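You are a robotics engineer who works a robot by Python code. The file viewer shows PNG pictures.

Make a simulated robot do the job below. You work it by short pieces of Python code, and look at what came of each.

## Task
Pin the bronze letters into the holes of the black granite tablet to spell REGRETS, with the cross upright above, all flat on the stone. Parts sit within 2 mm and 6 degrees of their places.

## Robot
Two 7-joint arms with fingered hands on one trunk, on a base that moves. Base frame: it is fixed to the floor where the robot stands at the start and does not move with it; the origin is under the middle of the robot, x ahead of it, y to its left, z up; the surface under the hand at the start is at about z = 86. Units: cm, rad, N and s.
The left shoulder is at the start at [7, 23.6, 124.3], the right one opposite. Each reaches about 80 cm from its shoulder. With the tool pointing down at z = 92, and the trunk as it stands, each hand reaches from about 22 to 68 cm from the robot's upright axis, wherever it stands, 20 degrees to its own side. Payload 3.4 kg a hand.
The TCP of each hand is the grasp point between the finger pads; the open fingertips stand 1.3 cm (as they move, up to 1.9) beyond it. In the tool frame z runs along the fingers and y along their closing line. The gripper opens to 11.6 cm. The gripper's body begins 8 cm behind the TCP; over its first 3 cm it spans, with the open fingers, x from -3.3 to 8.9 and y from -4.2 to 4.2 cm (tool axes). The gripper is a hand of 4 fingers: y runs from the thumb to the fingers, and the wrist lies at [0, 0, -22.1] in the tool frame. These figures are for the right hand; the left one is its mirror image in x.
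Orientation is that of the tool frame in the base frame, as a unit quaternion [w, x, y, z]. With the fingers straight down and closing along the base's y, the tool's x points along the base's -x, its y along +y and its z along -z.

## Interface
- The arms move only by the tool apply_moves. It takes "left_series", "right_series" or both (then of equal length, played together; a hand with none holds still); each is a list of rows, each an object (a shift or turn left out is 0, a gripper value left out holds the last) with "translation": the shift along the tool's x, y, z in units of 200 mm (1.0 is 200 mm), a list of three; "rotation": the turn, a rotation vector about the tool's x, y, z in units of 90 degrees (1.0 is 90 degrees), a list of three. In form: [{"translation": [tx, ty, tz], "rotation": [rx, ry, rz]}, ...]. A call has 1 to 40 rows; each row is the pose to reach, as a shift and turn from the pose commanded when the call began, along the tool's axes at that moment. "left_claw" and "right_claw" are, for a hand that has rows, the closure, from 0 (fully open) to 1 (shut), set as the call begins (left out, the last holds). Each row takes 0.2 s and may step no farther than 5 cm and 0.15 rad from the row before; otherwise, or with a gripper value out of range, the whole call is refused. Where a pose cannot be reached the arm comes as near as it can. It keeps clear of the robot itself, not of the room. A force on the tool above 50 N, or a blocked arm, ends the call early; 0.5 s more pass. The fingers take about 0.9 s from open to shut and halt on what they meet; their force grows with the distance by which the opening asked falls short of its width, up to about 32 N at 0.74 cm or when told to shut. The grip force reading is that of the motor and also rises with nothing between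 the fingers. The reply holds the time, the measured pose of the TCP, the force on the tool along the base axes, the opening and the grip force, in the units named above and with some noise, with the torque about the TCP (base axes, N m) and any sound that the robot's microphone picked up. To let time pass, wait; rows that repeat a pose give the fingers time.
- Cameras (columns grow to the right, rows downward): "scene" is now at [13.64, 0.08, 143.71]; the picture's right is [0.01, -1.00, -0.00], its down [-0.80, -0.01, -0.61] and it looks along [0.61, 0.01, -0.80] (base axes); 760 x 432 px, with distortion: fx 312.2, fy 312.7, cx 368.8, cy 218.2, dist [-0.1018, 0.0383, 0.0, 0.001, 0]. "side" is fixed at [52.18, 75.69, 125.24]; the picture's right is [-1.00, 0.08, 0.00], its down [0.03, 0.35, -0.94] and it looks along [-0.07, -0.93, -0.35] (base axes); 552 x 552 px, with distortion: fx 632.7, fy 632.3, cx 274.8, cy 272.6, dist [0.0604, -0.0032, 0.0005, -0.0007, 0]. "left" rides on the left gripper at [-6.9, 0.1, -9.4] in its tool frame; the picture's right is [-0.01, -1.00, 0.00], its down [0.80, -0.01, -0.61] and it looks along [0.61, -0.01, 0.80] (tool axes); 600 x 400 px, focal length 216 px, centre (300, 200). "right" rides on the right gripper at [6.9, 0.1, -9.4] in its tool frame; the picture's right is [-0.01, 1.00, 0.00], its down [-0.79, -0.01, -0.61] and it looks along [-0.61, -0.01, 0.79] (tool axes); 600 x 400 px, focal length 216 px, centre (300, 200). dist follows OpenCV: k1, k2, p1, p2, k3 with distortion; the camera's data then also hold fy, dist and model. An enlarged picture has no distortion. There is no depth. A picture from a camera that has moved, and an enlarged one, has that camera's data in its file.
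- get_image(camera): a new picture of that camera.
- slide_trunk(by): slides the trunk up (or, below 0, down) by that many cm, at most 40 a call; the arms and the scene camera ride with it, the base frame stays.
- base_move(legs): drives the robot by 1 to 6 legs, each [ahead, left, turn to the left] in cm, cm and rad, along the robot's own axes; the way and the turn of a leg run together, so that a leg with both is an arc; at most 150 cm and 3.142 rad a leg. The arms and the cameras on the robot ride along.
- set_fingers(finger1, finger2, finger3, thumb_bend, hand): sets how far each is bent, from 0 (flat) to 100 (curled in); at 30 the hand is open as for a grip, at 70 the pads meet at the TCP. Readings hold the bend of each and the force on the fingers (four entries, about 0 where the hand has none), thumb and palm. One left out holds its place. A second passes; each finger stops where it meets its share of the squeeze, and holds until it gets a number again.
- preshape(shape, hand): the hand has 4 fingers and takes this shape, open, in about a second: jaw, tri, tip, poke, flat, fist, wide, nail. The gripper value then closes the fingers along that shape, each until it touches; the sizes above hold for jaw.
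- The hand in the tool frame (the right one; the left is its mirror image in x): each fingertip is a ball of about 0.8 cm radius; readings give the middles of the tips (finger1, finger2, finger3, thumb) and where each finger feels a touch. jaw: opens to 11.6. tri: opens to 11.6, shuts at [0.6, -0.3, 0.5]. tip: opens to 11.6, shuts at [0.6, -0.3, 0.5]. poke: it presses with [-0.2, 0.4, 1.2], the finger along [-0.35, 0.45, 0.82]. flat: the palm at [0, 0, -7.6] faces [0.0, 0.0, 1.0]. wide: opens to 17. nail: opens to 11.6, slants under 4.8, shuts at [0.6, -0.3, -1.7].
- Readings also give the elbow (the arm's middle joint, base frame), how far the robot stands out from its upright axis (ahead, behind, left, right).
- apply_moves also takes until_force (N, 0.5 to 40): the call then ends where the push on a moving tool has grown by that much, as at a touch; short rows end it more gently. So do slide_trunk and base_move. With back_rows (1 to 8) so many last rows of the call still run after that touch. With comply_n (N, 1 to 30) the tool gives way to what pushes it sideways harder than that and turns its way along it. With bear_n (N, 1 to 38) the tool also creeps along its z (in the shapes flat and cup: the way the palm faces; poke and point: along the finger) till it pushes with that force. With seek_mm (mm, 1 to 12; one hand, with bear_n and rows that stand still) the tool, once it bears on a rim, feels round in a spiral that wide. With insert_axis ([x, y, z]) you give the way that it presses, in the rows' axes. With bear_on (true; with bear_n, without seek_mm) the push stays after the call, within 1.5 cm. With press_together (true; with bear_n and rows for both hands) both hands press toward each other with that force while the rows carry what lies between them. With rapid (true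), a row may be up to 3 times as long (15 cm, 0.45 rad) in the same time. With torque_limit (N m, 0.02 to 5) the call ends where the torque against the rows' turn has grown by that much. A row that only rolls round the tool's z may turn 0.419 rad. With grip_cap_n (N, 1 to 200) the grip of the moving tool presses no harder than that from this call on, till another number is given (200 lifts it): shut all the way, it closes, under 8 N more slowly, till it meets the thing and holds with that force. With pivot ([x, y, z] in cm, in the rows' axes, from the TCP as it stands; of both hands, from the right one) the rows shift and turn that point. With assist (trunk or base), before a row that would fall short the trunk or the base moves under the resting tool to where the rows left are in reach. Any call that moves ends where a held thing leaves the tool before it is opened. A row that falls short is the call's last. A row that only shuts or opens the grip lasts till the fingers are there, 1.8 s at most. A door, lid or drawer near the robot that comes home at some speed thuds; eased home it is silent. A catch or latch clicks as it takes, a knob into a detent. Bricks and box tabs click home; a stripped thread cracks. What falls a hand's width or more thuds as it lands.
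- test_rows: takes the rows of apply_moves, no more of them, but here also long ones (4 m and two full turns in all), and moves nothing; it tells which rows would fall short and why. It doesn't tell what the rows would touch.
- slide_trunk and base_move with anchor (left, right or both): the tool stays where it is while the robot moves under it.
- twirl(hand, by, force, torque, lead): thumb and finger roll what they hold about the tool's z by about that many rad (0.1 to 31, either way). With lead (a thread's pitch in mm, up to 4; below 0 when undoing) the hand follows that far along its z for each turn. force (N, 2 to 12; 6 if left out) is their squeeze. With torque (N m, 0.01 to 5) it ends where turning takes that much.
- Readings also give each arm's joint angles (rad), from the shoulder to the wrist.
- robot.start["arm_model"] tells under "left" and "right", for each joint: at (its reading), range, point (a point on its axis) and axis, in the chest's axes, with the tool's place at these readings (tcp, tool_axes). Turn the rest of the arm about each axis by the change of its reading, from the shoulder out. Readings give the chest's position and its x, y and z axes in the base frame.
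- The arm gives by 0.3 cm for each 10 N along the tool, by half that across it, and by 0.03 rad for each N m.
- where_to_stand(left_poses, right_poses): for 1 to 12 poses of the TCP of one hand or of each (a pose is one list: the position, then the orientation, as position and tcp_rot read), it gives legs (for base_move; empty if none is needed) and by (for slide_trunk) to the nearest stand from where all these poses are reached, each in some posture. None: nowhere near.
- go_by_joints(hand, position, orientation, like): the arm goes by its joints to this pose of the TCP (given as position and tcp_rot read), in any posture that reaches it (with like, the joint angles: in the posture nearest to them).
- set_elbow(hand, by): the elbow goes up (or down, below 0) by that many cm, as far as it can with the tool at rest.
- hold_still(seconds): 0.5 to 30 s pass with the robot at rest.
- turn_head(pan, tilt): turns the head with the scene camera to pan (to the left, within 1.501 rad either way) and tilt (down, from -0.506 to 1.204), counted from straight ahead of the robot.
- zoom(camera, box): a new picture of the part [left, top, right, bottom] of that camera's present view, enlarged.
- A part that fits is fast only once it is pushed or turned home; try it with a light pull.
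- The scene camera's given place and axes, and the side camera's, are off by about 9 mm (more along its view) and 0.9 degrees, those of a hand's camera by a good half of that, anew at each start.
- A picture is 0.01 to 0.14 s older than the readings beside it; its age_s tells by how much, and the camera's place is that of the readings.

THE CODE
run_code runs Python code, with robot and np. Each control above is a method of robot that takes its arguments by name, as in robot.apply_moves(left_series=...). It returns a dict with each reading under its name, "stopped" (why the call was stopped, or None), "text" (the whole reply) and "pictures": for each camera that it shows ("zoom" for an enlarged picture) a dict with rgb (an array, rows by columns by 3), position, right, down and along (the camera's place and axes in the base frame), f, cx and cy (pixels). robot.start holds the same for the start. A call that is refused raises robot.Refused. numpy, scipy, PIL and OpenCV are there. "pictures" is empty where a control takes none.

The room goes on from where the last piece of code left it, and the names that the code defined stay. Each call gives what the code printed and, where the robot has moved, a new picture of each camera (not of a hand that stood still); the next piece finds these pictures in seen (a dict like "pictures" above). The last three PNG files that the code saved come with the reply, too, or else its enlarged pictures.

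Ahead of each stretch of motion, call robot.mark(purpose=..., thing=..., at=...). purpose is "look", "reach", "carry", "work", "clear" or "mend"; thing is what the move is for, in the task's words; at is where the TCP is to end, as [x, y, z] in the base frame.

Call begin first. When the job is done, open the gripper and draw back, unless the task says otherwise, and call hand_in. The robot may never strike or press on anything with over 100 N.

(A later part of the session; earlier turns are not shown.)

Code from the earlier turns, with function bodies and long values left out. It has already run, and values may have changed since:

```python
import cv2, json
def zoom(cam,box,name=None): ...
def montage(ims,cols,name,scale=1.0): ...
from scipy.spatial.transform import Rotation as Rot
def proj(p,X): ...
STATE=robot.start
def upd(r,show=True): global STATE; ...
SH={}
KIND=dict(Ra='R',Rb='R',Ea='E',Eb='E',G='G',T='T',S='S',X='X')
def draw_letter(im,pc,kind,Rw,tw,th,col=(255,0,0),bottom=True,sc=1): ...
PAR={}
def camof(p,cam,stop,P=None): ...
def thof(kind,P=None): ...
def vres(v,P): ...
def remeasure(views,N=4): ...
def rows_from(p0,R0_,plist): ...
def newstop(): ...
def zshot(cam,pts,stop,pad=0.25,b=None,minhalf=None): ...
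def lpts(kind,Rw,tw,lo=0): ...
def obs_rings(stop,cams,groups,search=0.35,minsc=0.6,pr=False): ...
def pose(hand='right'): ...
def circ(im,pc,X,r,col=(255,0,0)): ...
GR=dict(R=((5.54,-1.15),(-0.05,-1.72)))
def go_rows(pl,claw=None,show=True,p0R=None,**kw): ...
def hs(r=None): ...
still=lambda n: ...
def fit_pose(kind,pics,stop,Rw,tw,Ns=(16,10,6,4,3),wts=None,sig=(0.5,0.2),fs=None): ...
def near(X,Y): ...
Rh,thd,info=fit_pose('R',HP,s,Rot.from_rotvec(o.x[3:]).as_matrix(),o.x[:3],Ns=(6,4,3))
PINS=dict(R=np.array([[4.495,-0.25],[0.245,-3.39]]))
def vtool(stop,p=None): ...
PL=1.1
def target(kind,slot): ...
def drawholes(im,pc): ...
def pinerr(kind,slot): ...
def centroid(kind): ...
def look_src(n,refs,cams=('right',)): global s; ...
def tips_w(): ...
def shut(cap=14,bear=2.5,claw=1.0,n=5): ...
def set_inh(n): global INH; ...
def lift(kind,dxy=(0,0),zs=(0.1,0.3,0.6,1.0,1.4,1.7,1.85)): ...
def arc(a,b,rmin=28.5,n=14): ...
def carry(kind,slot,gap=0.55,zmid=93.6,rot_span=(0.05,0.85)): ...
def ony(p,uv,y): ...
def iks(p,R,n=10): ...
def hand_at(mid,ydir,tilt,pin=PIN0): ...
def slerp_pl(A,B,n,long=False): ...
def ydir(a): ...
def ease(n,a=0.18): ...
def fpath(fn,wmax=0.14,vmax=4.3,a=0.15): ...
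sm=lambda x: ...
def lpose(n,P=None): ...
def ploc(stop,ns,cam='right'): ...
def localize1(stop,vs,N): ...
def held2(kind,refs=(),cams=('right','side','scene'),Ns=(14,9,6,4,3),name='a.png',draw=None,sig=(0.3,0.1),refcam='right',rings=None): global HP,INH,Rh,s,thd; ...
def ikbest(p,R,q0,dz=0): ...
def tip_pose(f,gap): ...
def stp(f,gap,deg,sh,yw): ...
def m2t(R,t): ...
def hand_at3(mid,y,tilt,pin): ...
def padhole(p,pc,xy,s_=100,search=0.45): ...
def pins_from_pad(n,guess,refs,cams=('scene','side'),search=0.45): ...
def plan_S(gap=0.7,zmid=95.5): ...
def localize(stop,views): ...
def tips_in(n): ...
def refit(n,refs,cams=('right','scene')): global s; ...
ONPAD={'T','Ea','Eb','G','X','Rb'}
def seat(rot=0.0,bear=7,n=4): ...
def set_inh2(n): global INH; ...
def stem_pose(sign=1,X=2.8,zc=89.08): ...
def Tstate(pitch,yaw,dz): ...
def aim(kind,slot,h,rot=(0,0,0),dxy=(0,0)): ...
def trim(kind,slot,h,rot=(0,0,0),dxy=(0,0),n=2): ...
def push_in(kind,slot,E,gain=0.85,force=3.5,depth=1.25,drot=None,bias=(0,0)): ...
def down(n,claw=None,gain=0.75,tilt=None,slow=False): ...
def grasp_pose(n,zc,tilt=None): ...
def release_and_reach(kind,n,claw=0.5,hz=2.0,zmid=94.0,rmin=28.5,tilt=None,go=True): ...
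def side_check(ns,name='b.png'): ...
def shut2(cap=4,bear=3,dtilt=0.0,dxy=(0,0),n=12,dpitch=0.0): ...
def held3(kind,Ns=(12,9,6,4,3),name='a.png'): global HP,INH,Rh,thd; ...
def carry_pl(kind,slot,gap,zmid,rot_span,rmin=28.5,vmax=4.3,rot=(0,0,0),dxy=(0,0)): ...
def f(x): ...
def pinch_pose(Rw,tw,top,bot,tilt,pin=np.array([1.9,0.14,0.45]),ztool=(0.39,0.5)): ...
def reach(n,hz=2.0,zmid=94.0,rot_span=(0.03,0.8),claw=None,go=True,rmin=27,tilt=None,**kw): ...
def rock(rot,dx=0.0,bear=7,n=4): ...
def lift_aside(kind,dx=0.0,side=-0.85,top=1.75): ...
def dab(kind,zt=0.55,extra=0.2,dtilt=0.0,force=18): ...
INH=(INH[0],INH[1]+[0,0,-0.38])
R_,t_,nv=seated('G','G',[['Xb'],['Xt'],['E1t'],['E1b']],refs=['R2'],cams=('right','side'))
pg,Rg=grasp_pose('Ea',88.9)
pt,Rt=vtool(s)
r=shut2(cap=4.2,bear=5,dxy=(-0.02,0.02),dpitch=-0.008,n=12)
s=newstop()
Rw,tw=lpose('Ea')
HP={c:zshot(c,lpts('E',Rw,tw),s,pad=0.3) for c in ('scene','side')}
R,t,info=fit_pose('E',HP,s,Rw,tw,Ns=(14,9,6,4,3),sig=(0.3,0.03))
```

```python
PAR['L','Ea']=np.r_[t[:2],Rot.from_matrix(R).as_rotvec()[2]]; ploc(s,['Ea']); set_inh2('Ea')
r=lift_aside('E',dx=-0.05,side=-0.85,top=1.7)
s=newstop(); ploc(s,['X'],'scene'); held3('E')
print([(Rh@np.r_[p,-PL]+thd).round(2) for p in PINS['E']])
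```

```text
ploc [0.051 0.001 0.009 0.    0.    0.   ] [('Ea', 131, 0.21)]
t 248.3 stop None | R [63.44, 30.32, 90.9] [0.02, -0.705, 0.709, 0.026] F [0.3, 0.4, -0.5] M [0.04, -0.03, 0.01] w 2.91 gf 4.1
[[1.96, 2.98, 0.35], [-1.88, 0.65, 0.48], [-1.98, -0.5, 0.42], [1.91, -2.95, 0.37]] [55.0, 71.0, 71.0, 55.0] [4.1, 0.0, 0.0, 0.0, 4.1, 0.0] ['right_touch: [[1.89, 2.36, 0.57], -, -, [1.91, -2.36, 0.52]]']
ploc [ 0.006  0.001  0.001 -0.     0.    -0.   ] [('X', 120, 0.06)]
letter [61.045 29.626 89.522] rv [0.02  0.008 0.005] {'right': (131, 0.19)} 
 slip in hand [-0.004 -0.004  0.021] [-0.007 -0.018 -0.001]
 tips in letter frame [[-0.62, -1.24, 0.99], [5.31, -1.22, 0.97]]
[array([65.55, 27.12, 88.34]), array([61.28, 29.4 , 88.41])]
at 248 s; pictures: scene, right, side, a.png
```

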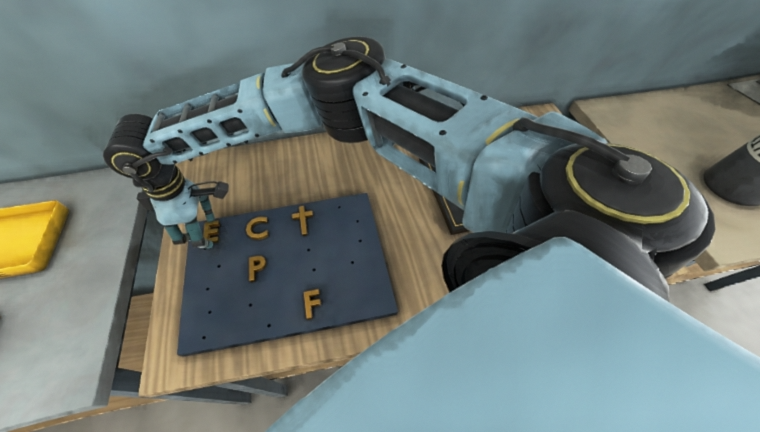

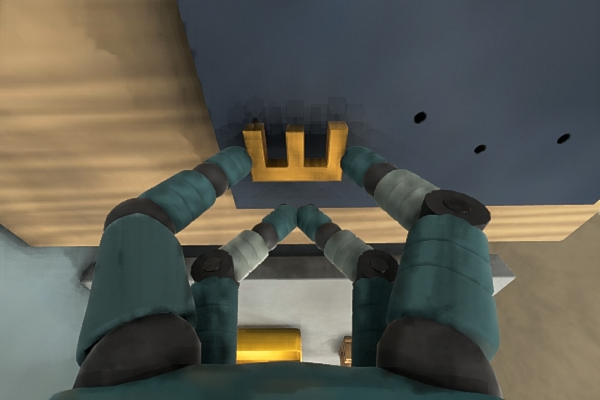

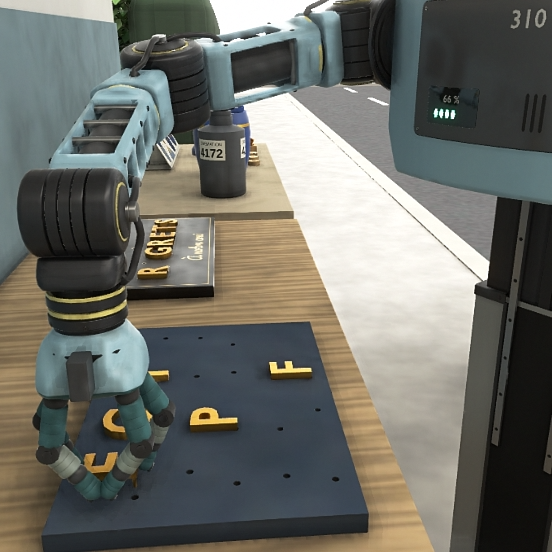

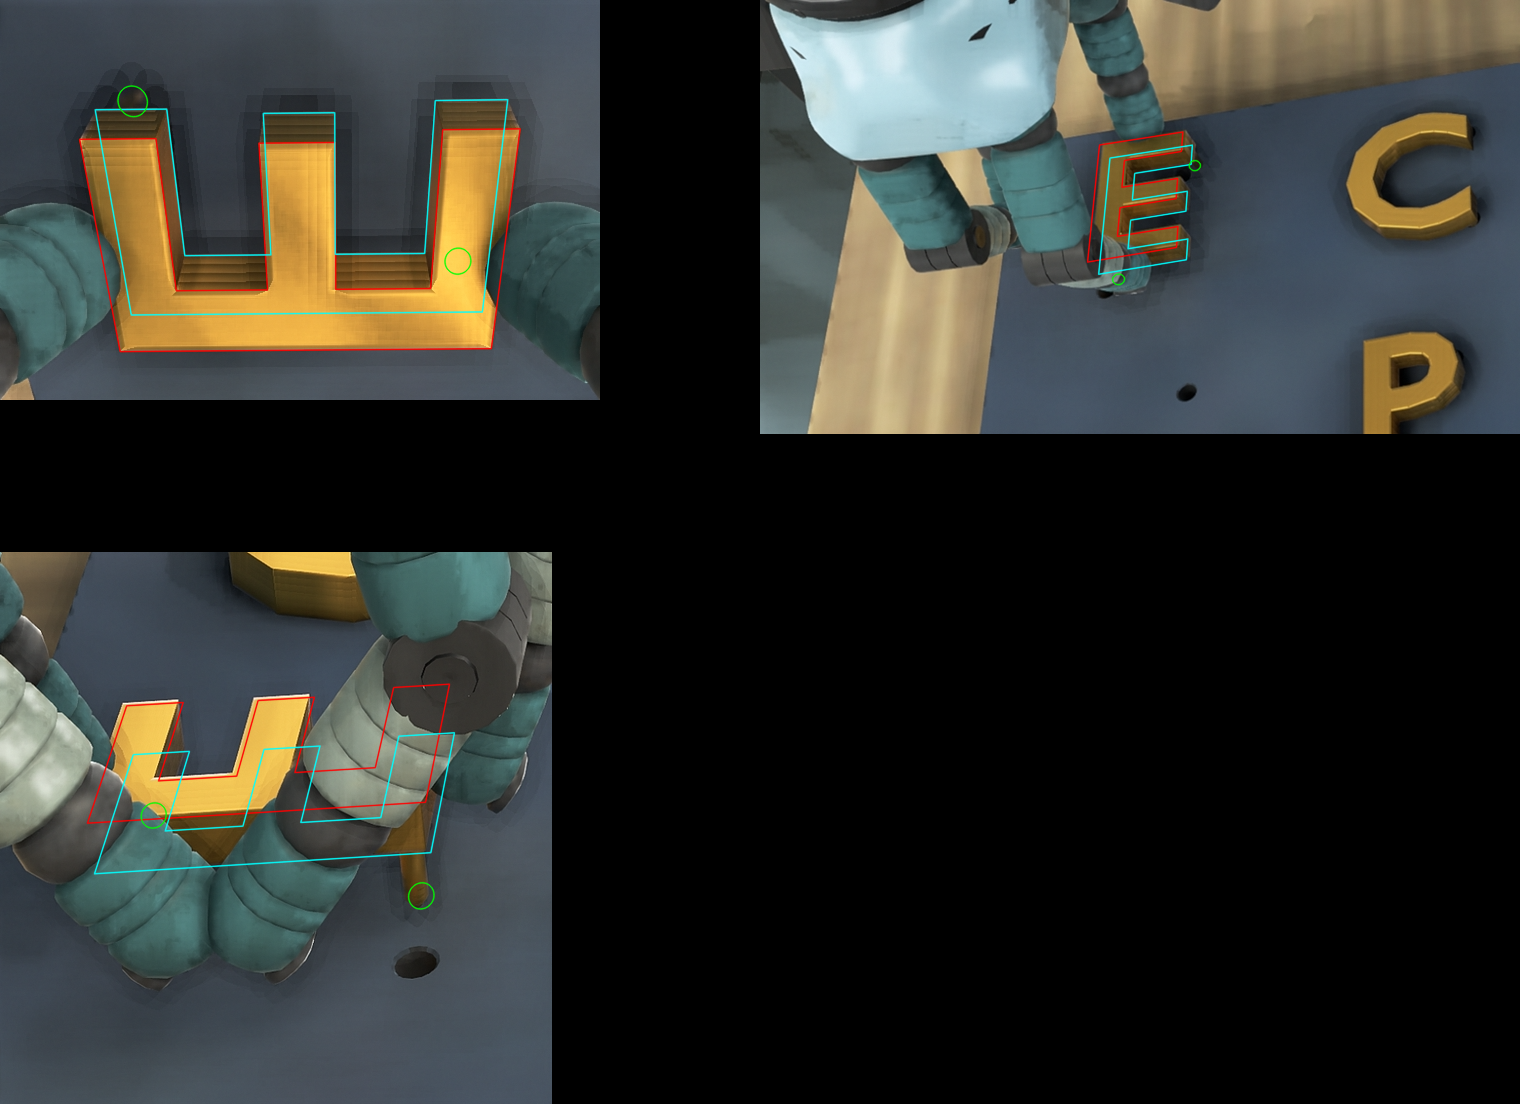

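```python
print(tips_w().round(2), vtool(s))
held3('E')
print([ (Rh@np.r_[pn,-PL]+thd).round(2) for pn in PINS['E']])
Rw,tw=lpose('Ea'); print([ (Rw@np.r_[pn,0]+tw).round(2) for pn in PINS['E']])
```

```text
[[60.44 28.37 90.49]
 [62.78 32.2  90.59]
 [63.93 32.3  90.64]
 [66.37 28.41 90.43]] (array([63.426, 30.296, 90.942]), array([[-0.002, -1.   , -0.008],
       [-0.998,  0.002,  0.064],
       [-0.064,  0.008, -0.998]]))
letter [61.045 29.626 89.523] rv [0.02  0.008 0.005] {'right': (131, 0.2)} 
 slip in hand [ 0.     0.    -0.002] [-0.  0. -0.]
 tips in letter frame [[-0.62, -1.24, 0.99], [5.31, -1.22, 0.97]]
[array([65.55, 27.12, 88.34]), array([61.28, 29.4 , 88.42])]
[array([65.67, 27.75, 88.  ]), array([61.41, 30.04, 88.  ])]
at 248 s; pictures: a.png
```

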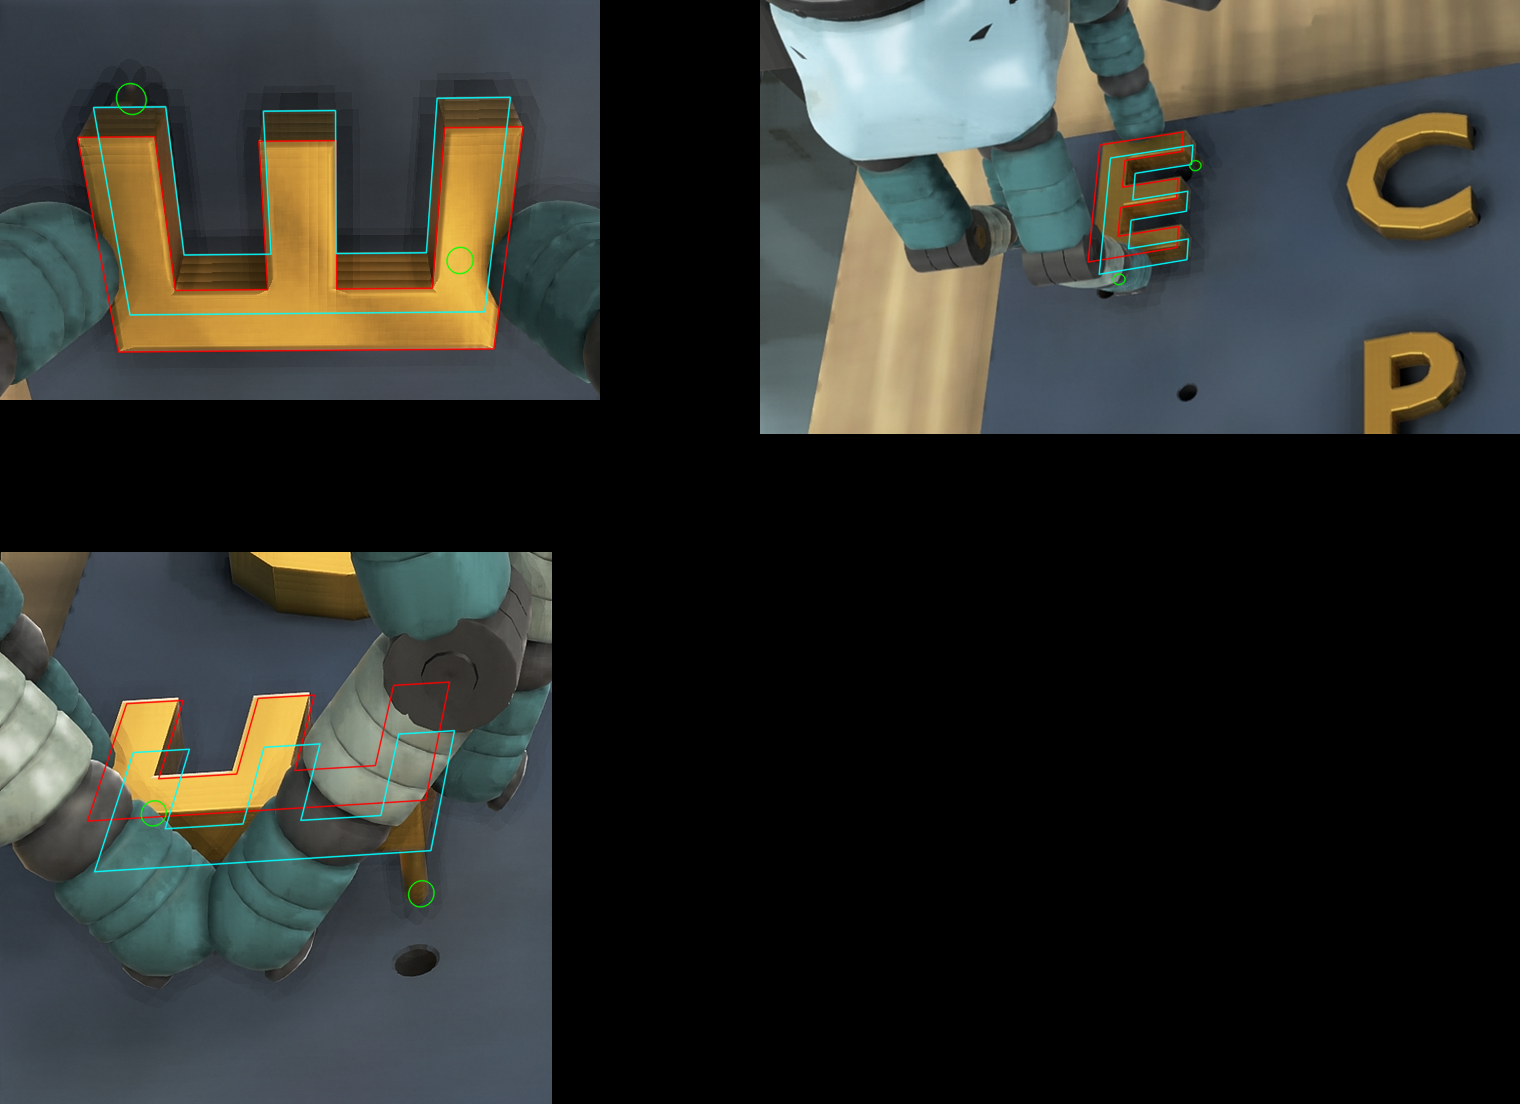

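```python
INH0=INH
r=dab('E',dtilt=0.18)
c=np.array([1.89,0,0.4]); dR=Rot.from_rotvec([0,0.18,0]).as_matrix()
INH=(dR@INH0[0], c+dR@(INH0[1]+[0,0,-0.38]-c))
s=newstop(); ploc(s,['X'],'scene'); held3('E',Ns=(20,14,9,6,4,3))
print([ (Rh@np.r_[pn,-PL]+thd).round(2) for pn in PINS['E']])
```

```text
travel 1.0091694878725235 [90.49 90.59 90.64 90.43]
t 250.2 stop None | R [63.45, 30.05, 90.59] [0.088, -0.701, 0.703, 0.085] F [0.3, 0.0, 2.7] M [-0.02, 0.04, 0.0] w 2.9 gf 4.3
[[1.96, 2.98, 0.35], [-1.88, 0.65, 0.48], [-1.98, -0.5, 0.42], [1.91, -2.95, 0.37]] [55.0, 71.0, 71.0, 55.0] [4.8, 0.1, 0.0, 0.0, 4.1, 0.0] ['right_touch: [[1.76, 2.39, 0.37], -, -, [1.93, -2.32, 0.41]]']
ploc [ 0.006  0.001  0.001 -0.     0.    -0.   ] [('X', 120, 0.07)]
letter [61.109 29.498 89.104] rv [ 0.023 -0.012  0.005] {'right': (125, 0.21)} 
 slip in hand [-0.072  0.021  0.012] [ 0.007 -0.003 -0.003]
 tips in letter frame [[-0.6, -1.3, 0.61], [5.33, -1.29, 0.56]]
[array([65.64, 27.  , 88.  ]), array([61.37, 29.27, 88.  ])]
at 250 s; pictures: scene, right, side, a.png
```

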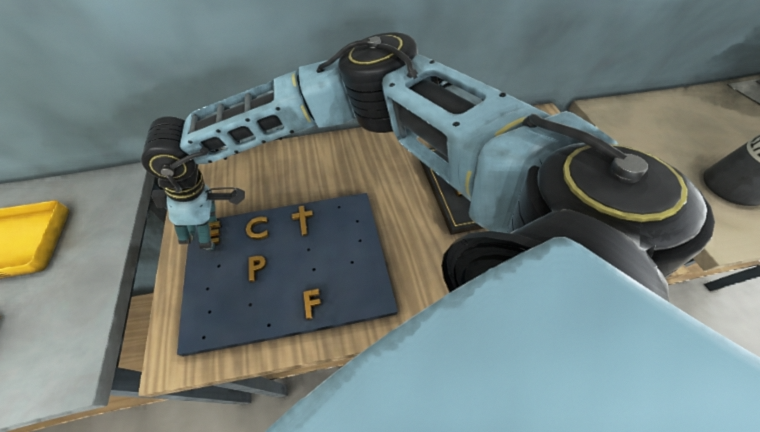

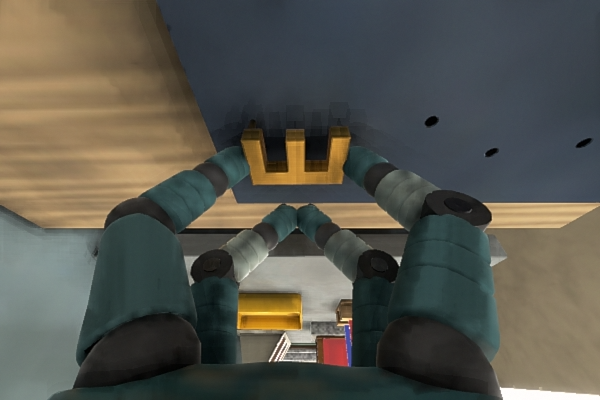

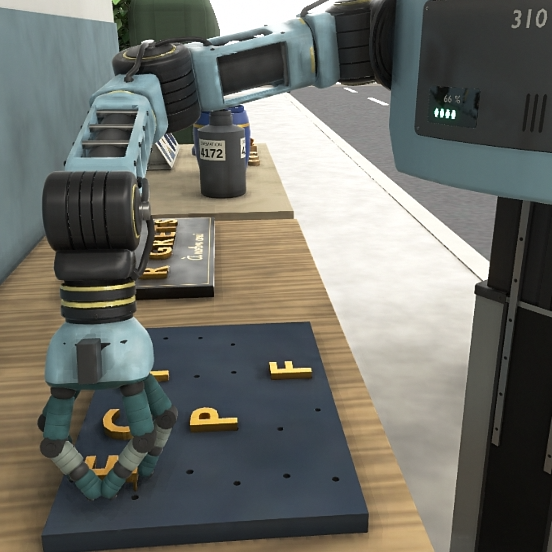

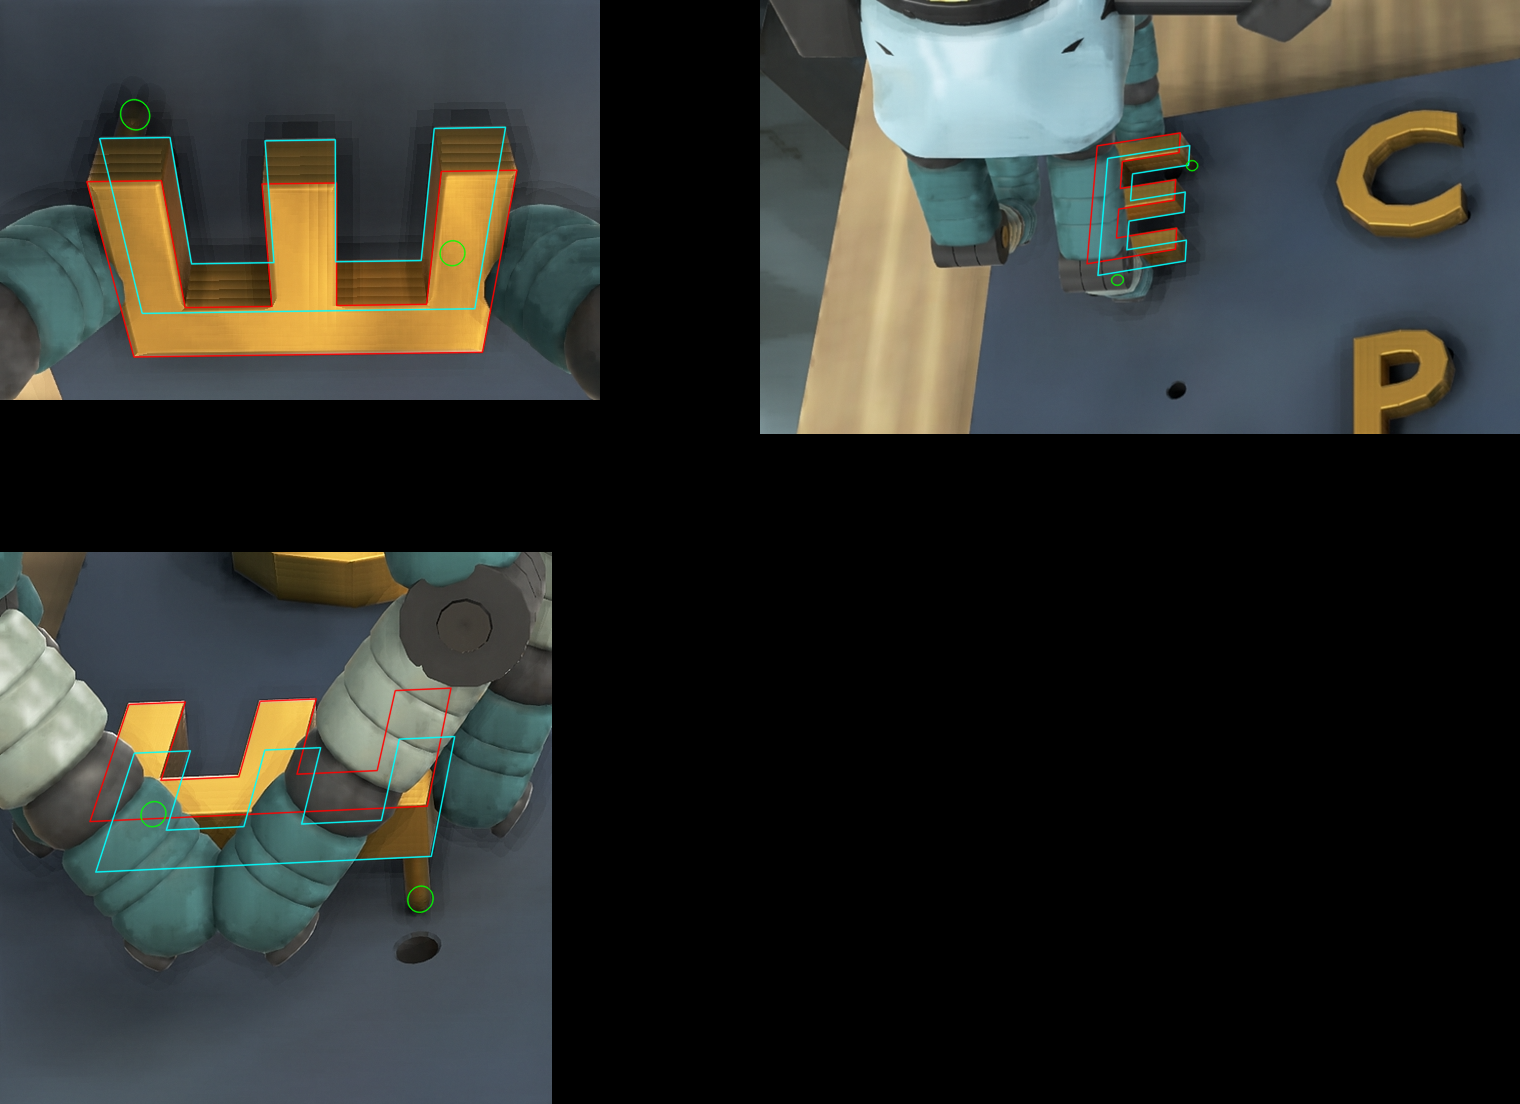

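```python
ONPAD.discard('Ea')
pt,Rt,pl=carry_pl('E','E1',0.7,93.3,(0.1,0.85),27,vmax=4.6); pl=[(pt,Rt),(pt+[0,0,0.3],Rt)]+pl
t=robot.test_rows(right_series=rows_from(pt,Rt,pl))['text']; print(len(pl),t[:300]); print(np.array([p for p,_ in pl]).round(1))
if t.startswith('every row'):
    robot.mark(purpose='carry',thing='bronze letter E',at=[float(x) for x in pl[-1][0]])
    r=go_rows(pl,p0R=(pt,Rt),grip_cap_n=8); hs()
```

```text
19 every row is in reach
right fingertips at the last pose, as now bent (base frame): [[62.8, -29.8, 90.2], [65.2, -26.1, 91.0], [66.4, -26.1, 91.0], [68.8, -29.8, 90.1]]
[[ 63.5  30.   90.5]
 [ 63.5  30.   90.8]
 [ 63.5  29.8  91.2]
 [ 63.5  28.9  92.9]
 [ 63.7  25.5  93.3]
 [ 63.8  21.1  93.3]
 [ 64.   16.7  93.3]
 [ 64.2  12.3  93.3]
 [ 64.4   7.9  93.3]
 [ 64.5   3.5  93.3]
 [ 64.7  -0.9  93.3]
 [ 64.9  -5.4  93.3]
 [ 65.1  -9.8  93.3]
 [ 65.2 -14.2  93.3]
 [ 65.4 -18.6  93.3]
 [ 65.6 -23.   93.3]
 [ 65.7 -26.6  93.2]
 [ 65.8 -27.8  91.8]
 [ 65.8 -28.1  91.2]]
t 255.2 stop None | R [65.97, -28.14, 90.85] [-0.076, 0.705, -0.701, -0.081] F [-0.1, 0.3, 0.1] M [0.06, -0.01, 0.0] w 2.85 gf 8.9
[[1.96, 2.98, 0.35], [-1.88, 0.65, 0.48], [-1.98, -0.5, 0.42], [1.98, -2.83, 0.44]] [55.0, 71.0, 71.0, 55.0] [7.5, 0.1, 0.0, 0.0, 7.5, 0.0] ['right_touch: [[1.96, 2.47, 0.41], -, -, [1.87, -2.34, 0.4]]']
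at 255 s; pictures: scene, right, side
```

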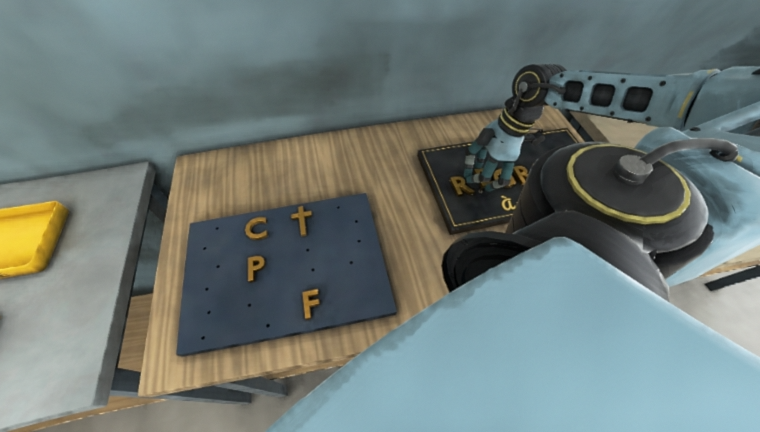

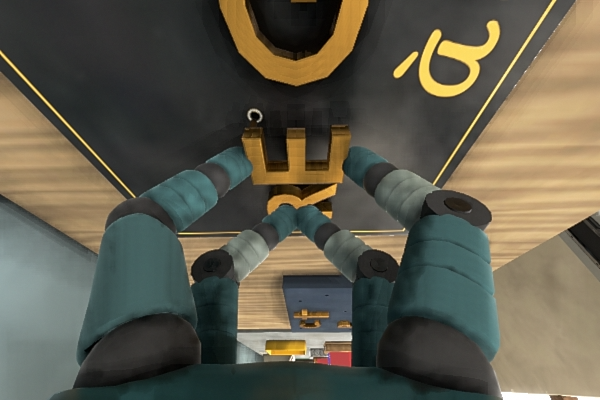

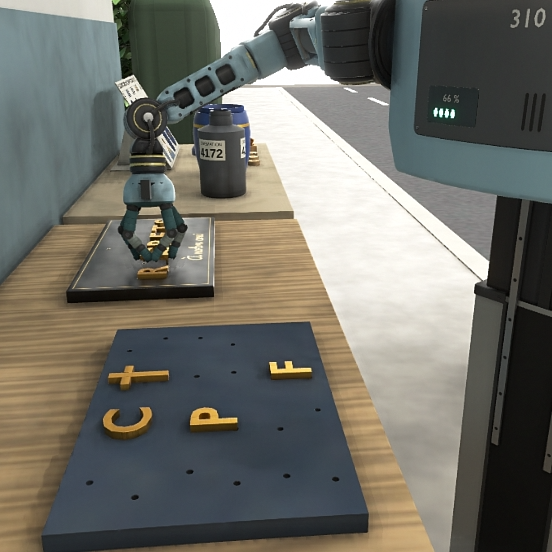

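```python
nv=held2('E',refs=['G1'],cams=('right','side'),rings=[['E1t']],draw=drawholes,sig=(0.3,0.2)); E=pinerr('E','E1')
```

```text
rings ['E1t']
loc right [0.0679, -0.0089, 0.0111, 0.0, 0.0005, 0.0002] ring res px [('E1t', [0.2, -0.0])]
Traceback (most recent call last):
  File "code154", line 1, in <module>
    nv=held2('E',refs=['G1'],cams=('right','side'),rings=[['E1t']],draw=drawholes,sig=(0.3,0.2)); E=pinerr('E','E1')
  File "code51", line 11, in held2
    n2=ploc(s,refs,refcam)
  File "code49", line 12, in ploc
    remeasure(nv,N); localize1(stop,nv,N)
                     ~~~~~~~~~^^^^^^^^^^^
  File "code49", line 15, in localize1
    cam=vs[0]['cam']; PAR.setdefault(('s',cam,stop),np.zeros(6)); m,sg=prior(('s',cam,stop)); fs=0.3*max(1,N/4)
        ~~^^^
IndexError: list index out of range
at 255 s; pictures: 1641_zoom.png
```

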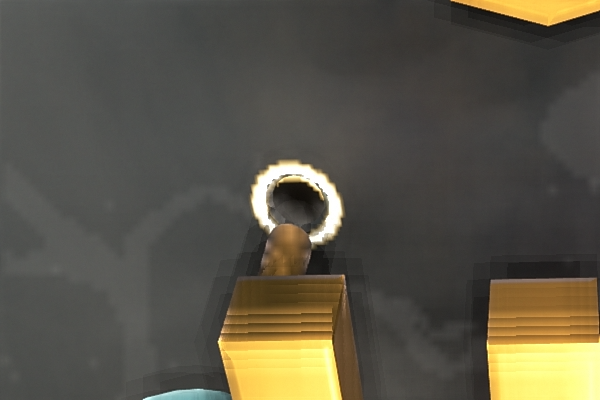

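```python
def part_view(n,box,cam='right'):
    z=dict(zoom(cam,box)); z['cam']=cam
    return dict(stop=s,cam=cam,n=n,p=z,M=None)
def heldE(box):
    global s,INH,Rh,thd,HP
    s=newstop(); nv,D=obs_rings(s,['right'],[['E1t']]); print([v['h'] for v in nv])
    if nv: localize(s,nv)
    v=part_view('G1',box); remeasure([v],9); print(len(v['M']))
    localize(s,nv+[v]); print('G res',np.median(np.abs(vres(v,PAR))))
    pt,Rt=vtool(s); Rh=Rt@INH[0]; thd=Rt@INH[1]+pt
    HP={c:zshot(c,lpts('E',Rh,thd,lo=-1.8),s,pad=0.3) for c in ('right','side')}
    Rh,thd,info=fit_pose('E',HP,s,Rh,thd,Ns=(14,9,6,4,3),sig=(0.3,0.2))
    new=(Rt.T@Rh,Rt.T@(thd-pt)); cen=np.r_[SH['E'][0].mean(0),0.5]
    print('letter',thd,'rv',Rot.from_matrix(Rh).as_rotvec(),info,'\n slip',new[0]@cen+new[1]-INH[0]@cen-INH[1],Rot.from_matrix(new[0]@INH[0].T).as_rotvec(),'tool',pt); INH=new
    print(' tips',[(INH[0].T@(np.array(STATE['right_fingertips'][i])-INH[1])).round(2).tolist() for i in(0,3)]); ims=[]
    for c in HP:
        pc=camof(HP[c],c,s); im=draw_letter(np.array(HP[c]['rgb']).astype(np.uint8).copy(),pc,'E',Rh,thd,thof('E'))
        for pn in PINS['E']: circ(im,pc,Rh@np.r_[pn,-PL+0.18]+thd,0.18,(0,255,0))
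        drawholes(im,pc); ims.append(im)
    Rw,tw=lpose('G1'); ims.append(draw_letter(np.array(v['p']['rgb']).astype(np.uint8).copy(),camof(v['p'],'right',s),'G',Rw,tw,thof('G')))
    montage(ims,2,'a.png'); return pinerr('E','E1')
E=heldE([200,0,395,130])
print(target('E','E1'))
```

```text
['E1t']
loc right [0.0679, -0.0093, 0.0109, 0.0, 0.0005, 0.0002] ring res px [('E1t', [0.2, -0.0])]
86
loc right [0.0609, -0.0288, 0.0165, -0.0004, 0.001, -0.0005] ring res px [('E1t', [0.5, 1.1])]
G res 0.06343598734990194
letter [ 63.416 -28.594  89.446] rv [ 0.03  -0.01   0.009] {'right': (139, 0.17), 'side': (28, 0.6)} 
 slip [0.026 0.031 0.067] [ 0.01  -0.029  0.001] tool [ 65.832 -28.058  90.851]
 tips [[-0.57, -1.29, 0.7], [5.24, -1.32, 0.51]]
pin tips - holes [[0.017, 0.092, 0.302], [0.029, 0.107, 0.327]]
(array([[ 1.   , -0.013,  0.   ],
       [ 0.013,  1.   ,  0.   ],
       [ 0.   ,  0.   ,  1.   ]]), array([ 63.399, -28.67 ,  88.015]))
at 255 s; pictures: a.png
```

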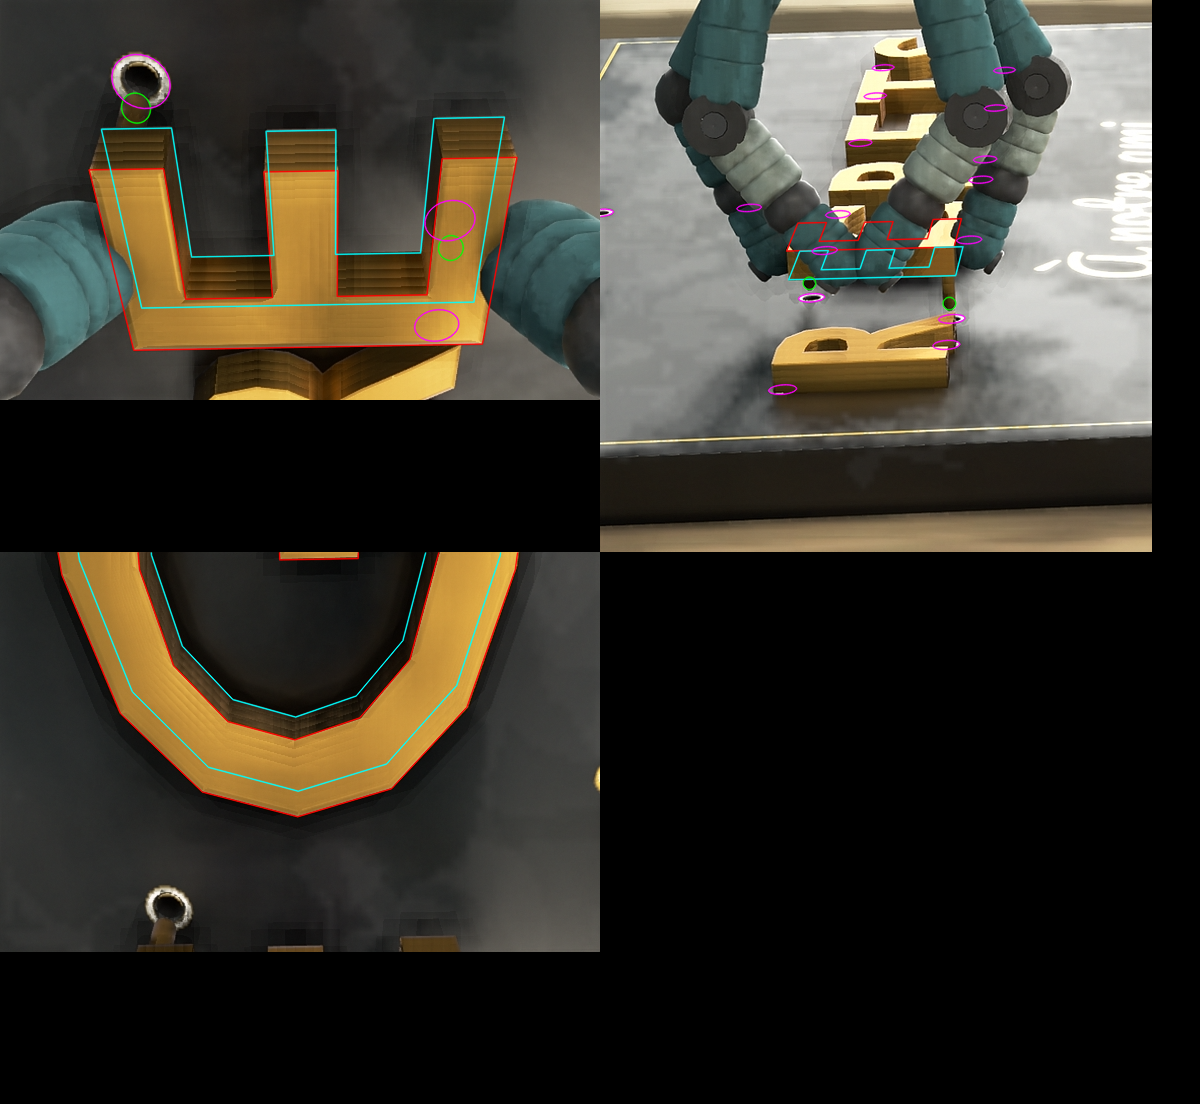

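```python
r=push_in('E','E1',E,gain=0.85,force=3.5,depth=1.1,drot=(-0.02,0.006,0))
E=heldE([200,0,395,130])
```

```text
t 258.0 stop stopped in row 10 (right hand): the force on the tool changed by as much as was asked; the commanded pose now lies on the row's line, as far along as the tool got | R [65.79, -28.12, 89.78] [-0.069, 0.705, -0.702, -0.077] F [-0.5, 0.0, -0.9] M [0.03, -0.01, 0.0] w 2.85 gf 8.6
[[1.96, 2.98, 0.35], [-1.88, 0.65, 0.48], [-1.98, -0.5, 0.42], [1.98, -2.83, 0.44]] [55.0, 71.0, 71.0, 55.0] [7.5, 0.0, 0.0, 0.0, 7.7, 0.0] ['right_touch: [[1.9, 2.39, 0.37], -, -, [1.94, -2.34, 0.4]]']
[]
98
loc right [0.05, -0.0551, 0.0138, 0.0002, 0.0002, 0.0003] rms 0.143
G res 0.07626971153097856
letter [ 63.374 -28.634  88.398] rv [-0.01  -0.005  0.012] {'right': (135, 0.16), 'side': (33, 0.27)} 
 slip [ 0.009  0.001 -0.021] [-0.001  0.022 -0.001] tool [ 65.797 -28.044  89.799]
 tips [[-0.56, -1.28, 0.69], [5.24, -1.31, 0.5]]
pin tips - holes [[-0.026, 0.019, -0.67], [-0.018, 0.024, -0.713]]
at 258 s; pictures: scene, right, side, a.png
```

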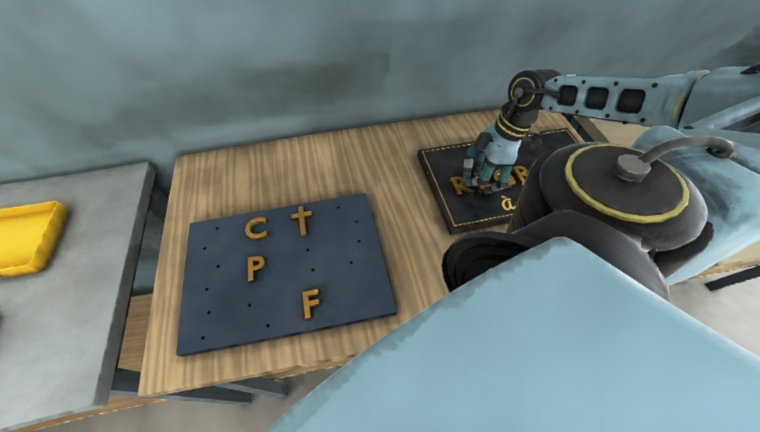

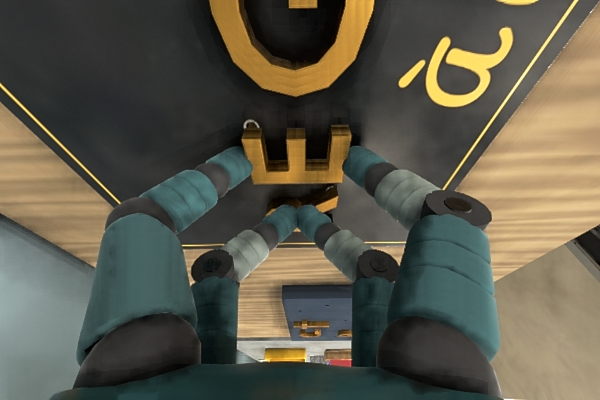

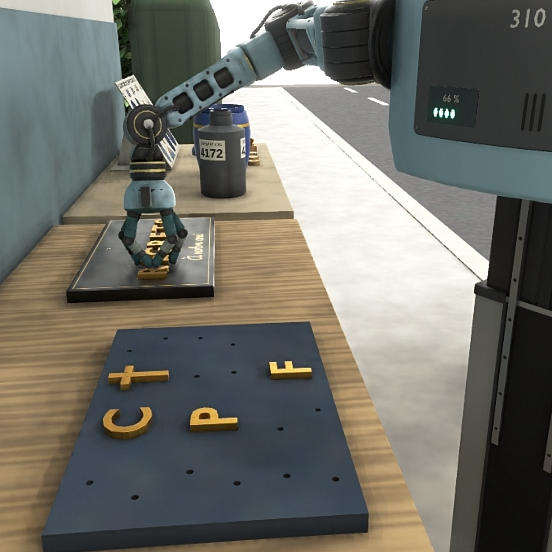

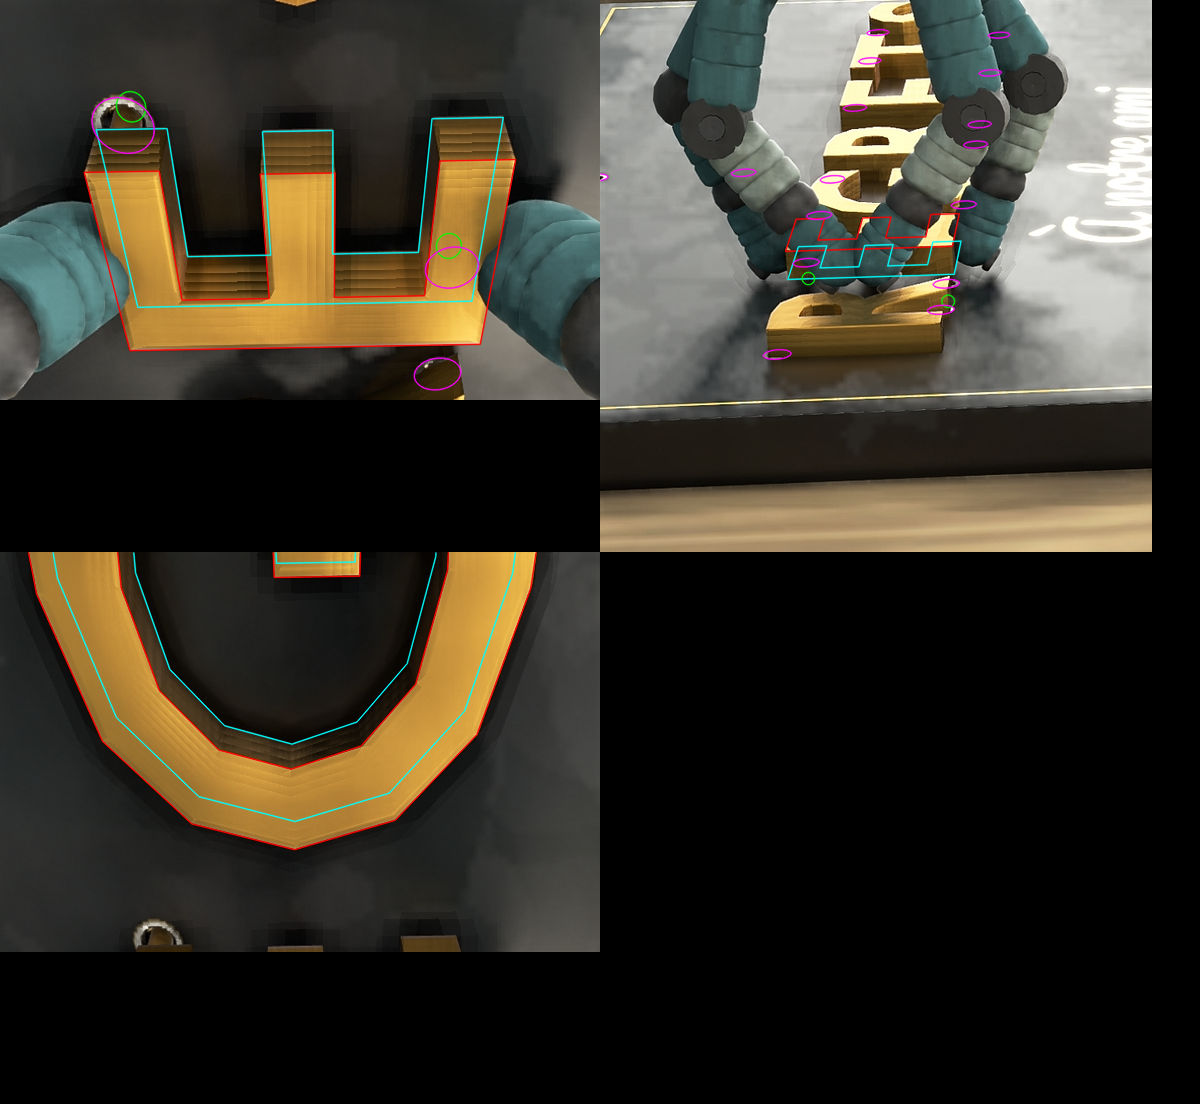

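```python
robot.mark(purpose='clear',thing='bronze letter E',at=[float(x) for x in pose()[0]])
r=upd(robot.apply_moves(right_series=still(1),right_claw=0.5)); hs()
s=newstop(); v=part_view('G1',[200,0,395,130]); remeasure([v],9); localize(s,[v])
Rg_,tg_=target('E','E1'); HP={c:zshot(c,lpts('E',Rg_,tg_,lo=-0.5),s,pad=0.4) for c in ('right','side')}
R,t,info=fit_pose('E',HP,s,Rg_,tg_+[0,0,0.05])
print('off target',t-tg_,'rv',Rot.from_matrix(R@Rg_.T).as_rotvec(),info,'corner heights',((np.c_[SH['E'][0],0*SH['E'][0][:,0]]@R.T+t)[:,2]-PAR['zt',][0]).round(2))
ims=[]
for c in HP:
    im=np.array(HP[c]['rgb']).astype(np.uint8).copy(); pc=camof(HP[c],c,s)
    if c!='side': draw_letter(im,pc,'E',R,t,thof('E')); drawholes(im,pc)
    ims.append(im)
Rw,tw=lpose('X')
for c in ('scene','side'): ims.append(np.array(zshot(c,lpts('X',Rw,tw),s,pad=0.3)['rgb']).astype(np.uint8))
montage(ims,2,'a.png'); print(SH['X'], thof('X'), Rw, tw)
```

```text
t 259.5 stop None | R [65.77, -28.17, 89.77] [-0.069, 0.705, -0.702, -0.076] F [0.3, -0.3, 0.0] M [-0.02, 0.0, -0.01] w 5.8 gf 0.0
[[1.88, 3.62, 0.47], [-1.92, 3.78, 0.45], [-1.82, -3.68, 0.46], [1.89, -3.65, 0.46]] [50.0, 50.0, 50.0, 50.0] [0.1, 0.0, 0.1, 0.0, 0.4, 0.0] ['right_touch: [-, -, -, [2.43, -4.01, 1.31]]']
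loc right [0.055, -0.0556, 0.0179, 0.0002, 0.0002, 0.0003] rms 0.147
off target [-0.042  0.018 -0.019] rv [-0.003 -0.     0.001] {'right': (132, 0.22), 'side': (101, 0.34)} corner heights [-0.02 -0.01 -0.01 -0.02 -0.02 -0.01 -0.01 -0.02 -0.02 -0.01 -0.01 -0.02]
[array([[ 5.165,  0.498],
       [ 5.163,  2.094],
       [ 4.18 ,  2.093],
       [ 4.181,  0.497],
       [-0.008,  0.496],
       [-0.008, -0.494],
       [ 4.179, -0.499],
       [ 4.181, -2.094],
       [ 5.167, -2.094],
       [ 5.163, -0.498],
       [ 6.761, -0.495],
       [ 6.757,  0.494]])] 0.8008242481048302 [[ 1.    -0.005  0.   ]
 [ 0.005  1.     0.   ]
 [ 0.     0.     1.   ]] [60.178 10.07  88.003]
at 260 s; pictures: scene, right, side, a.png
```

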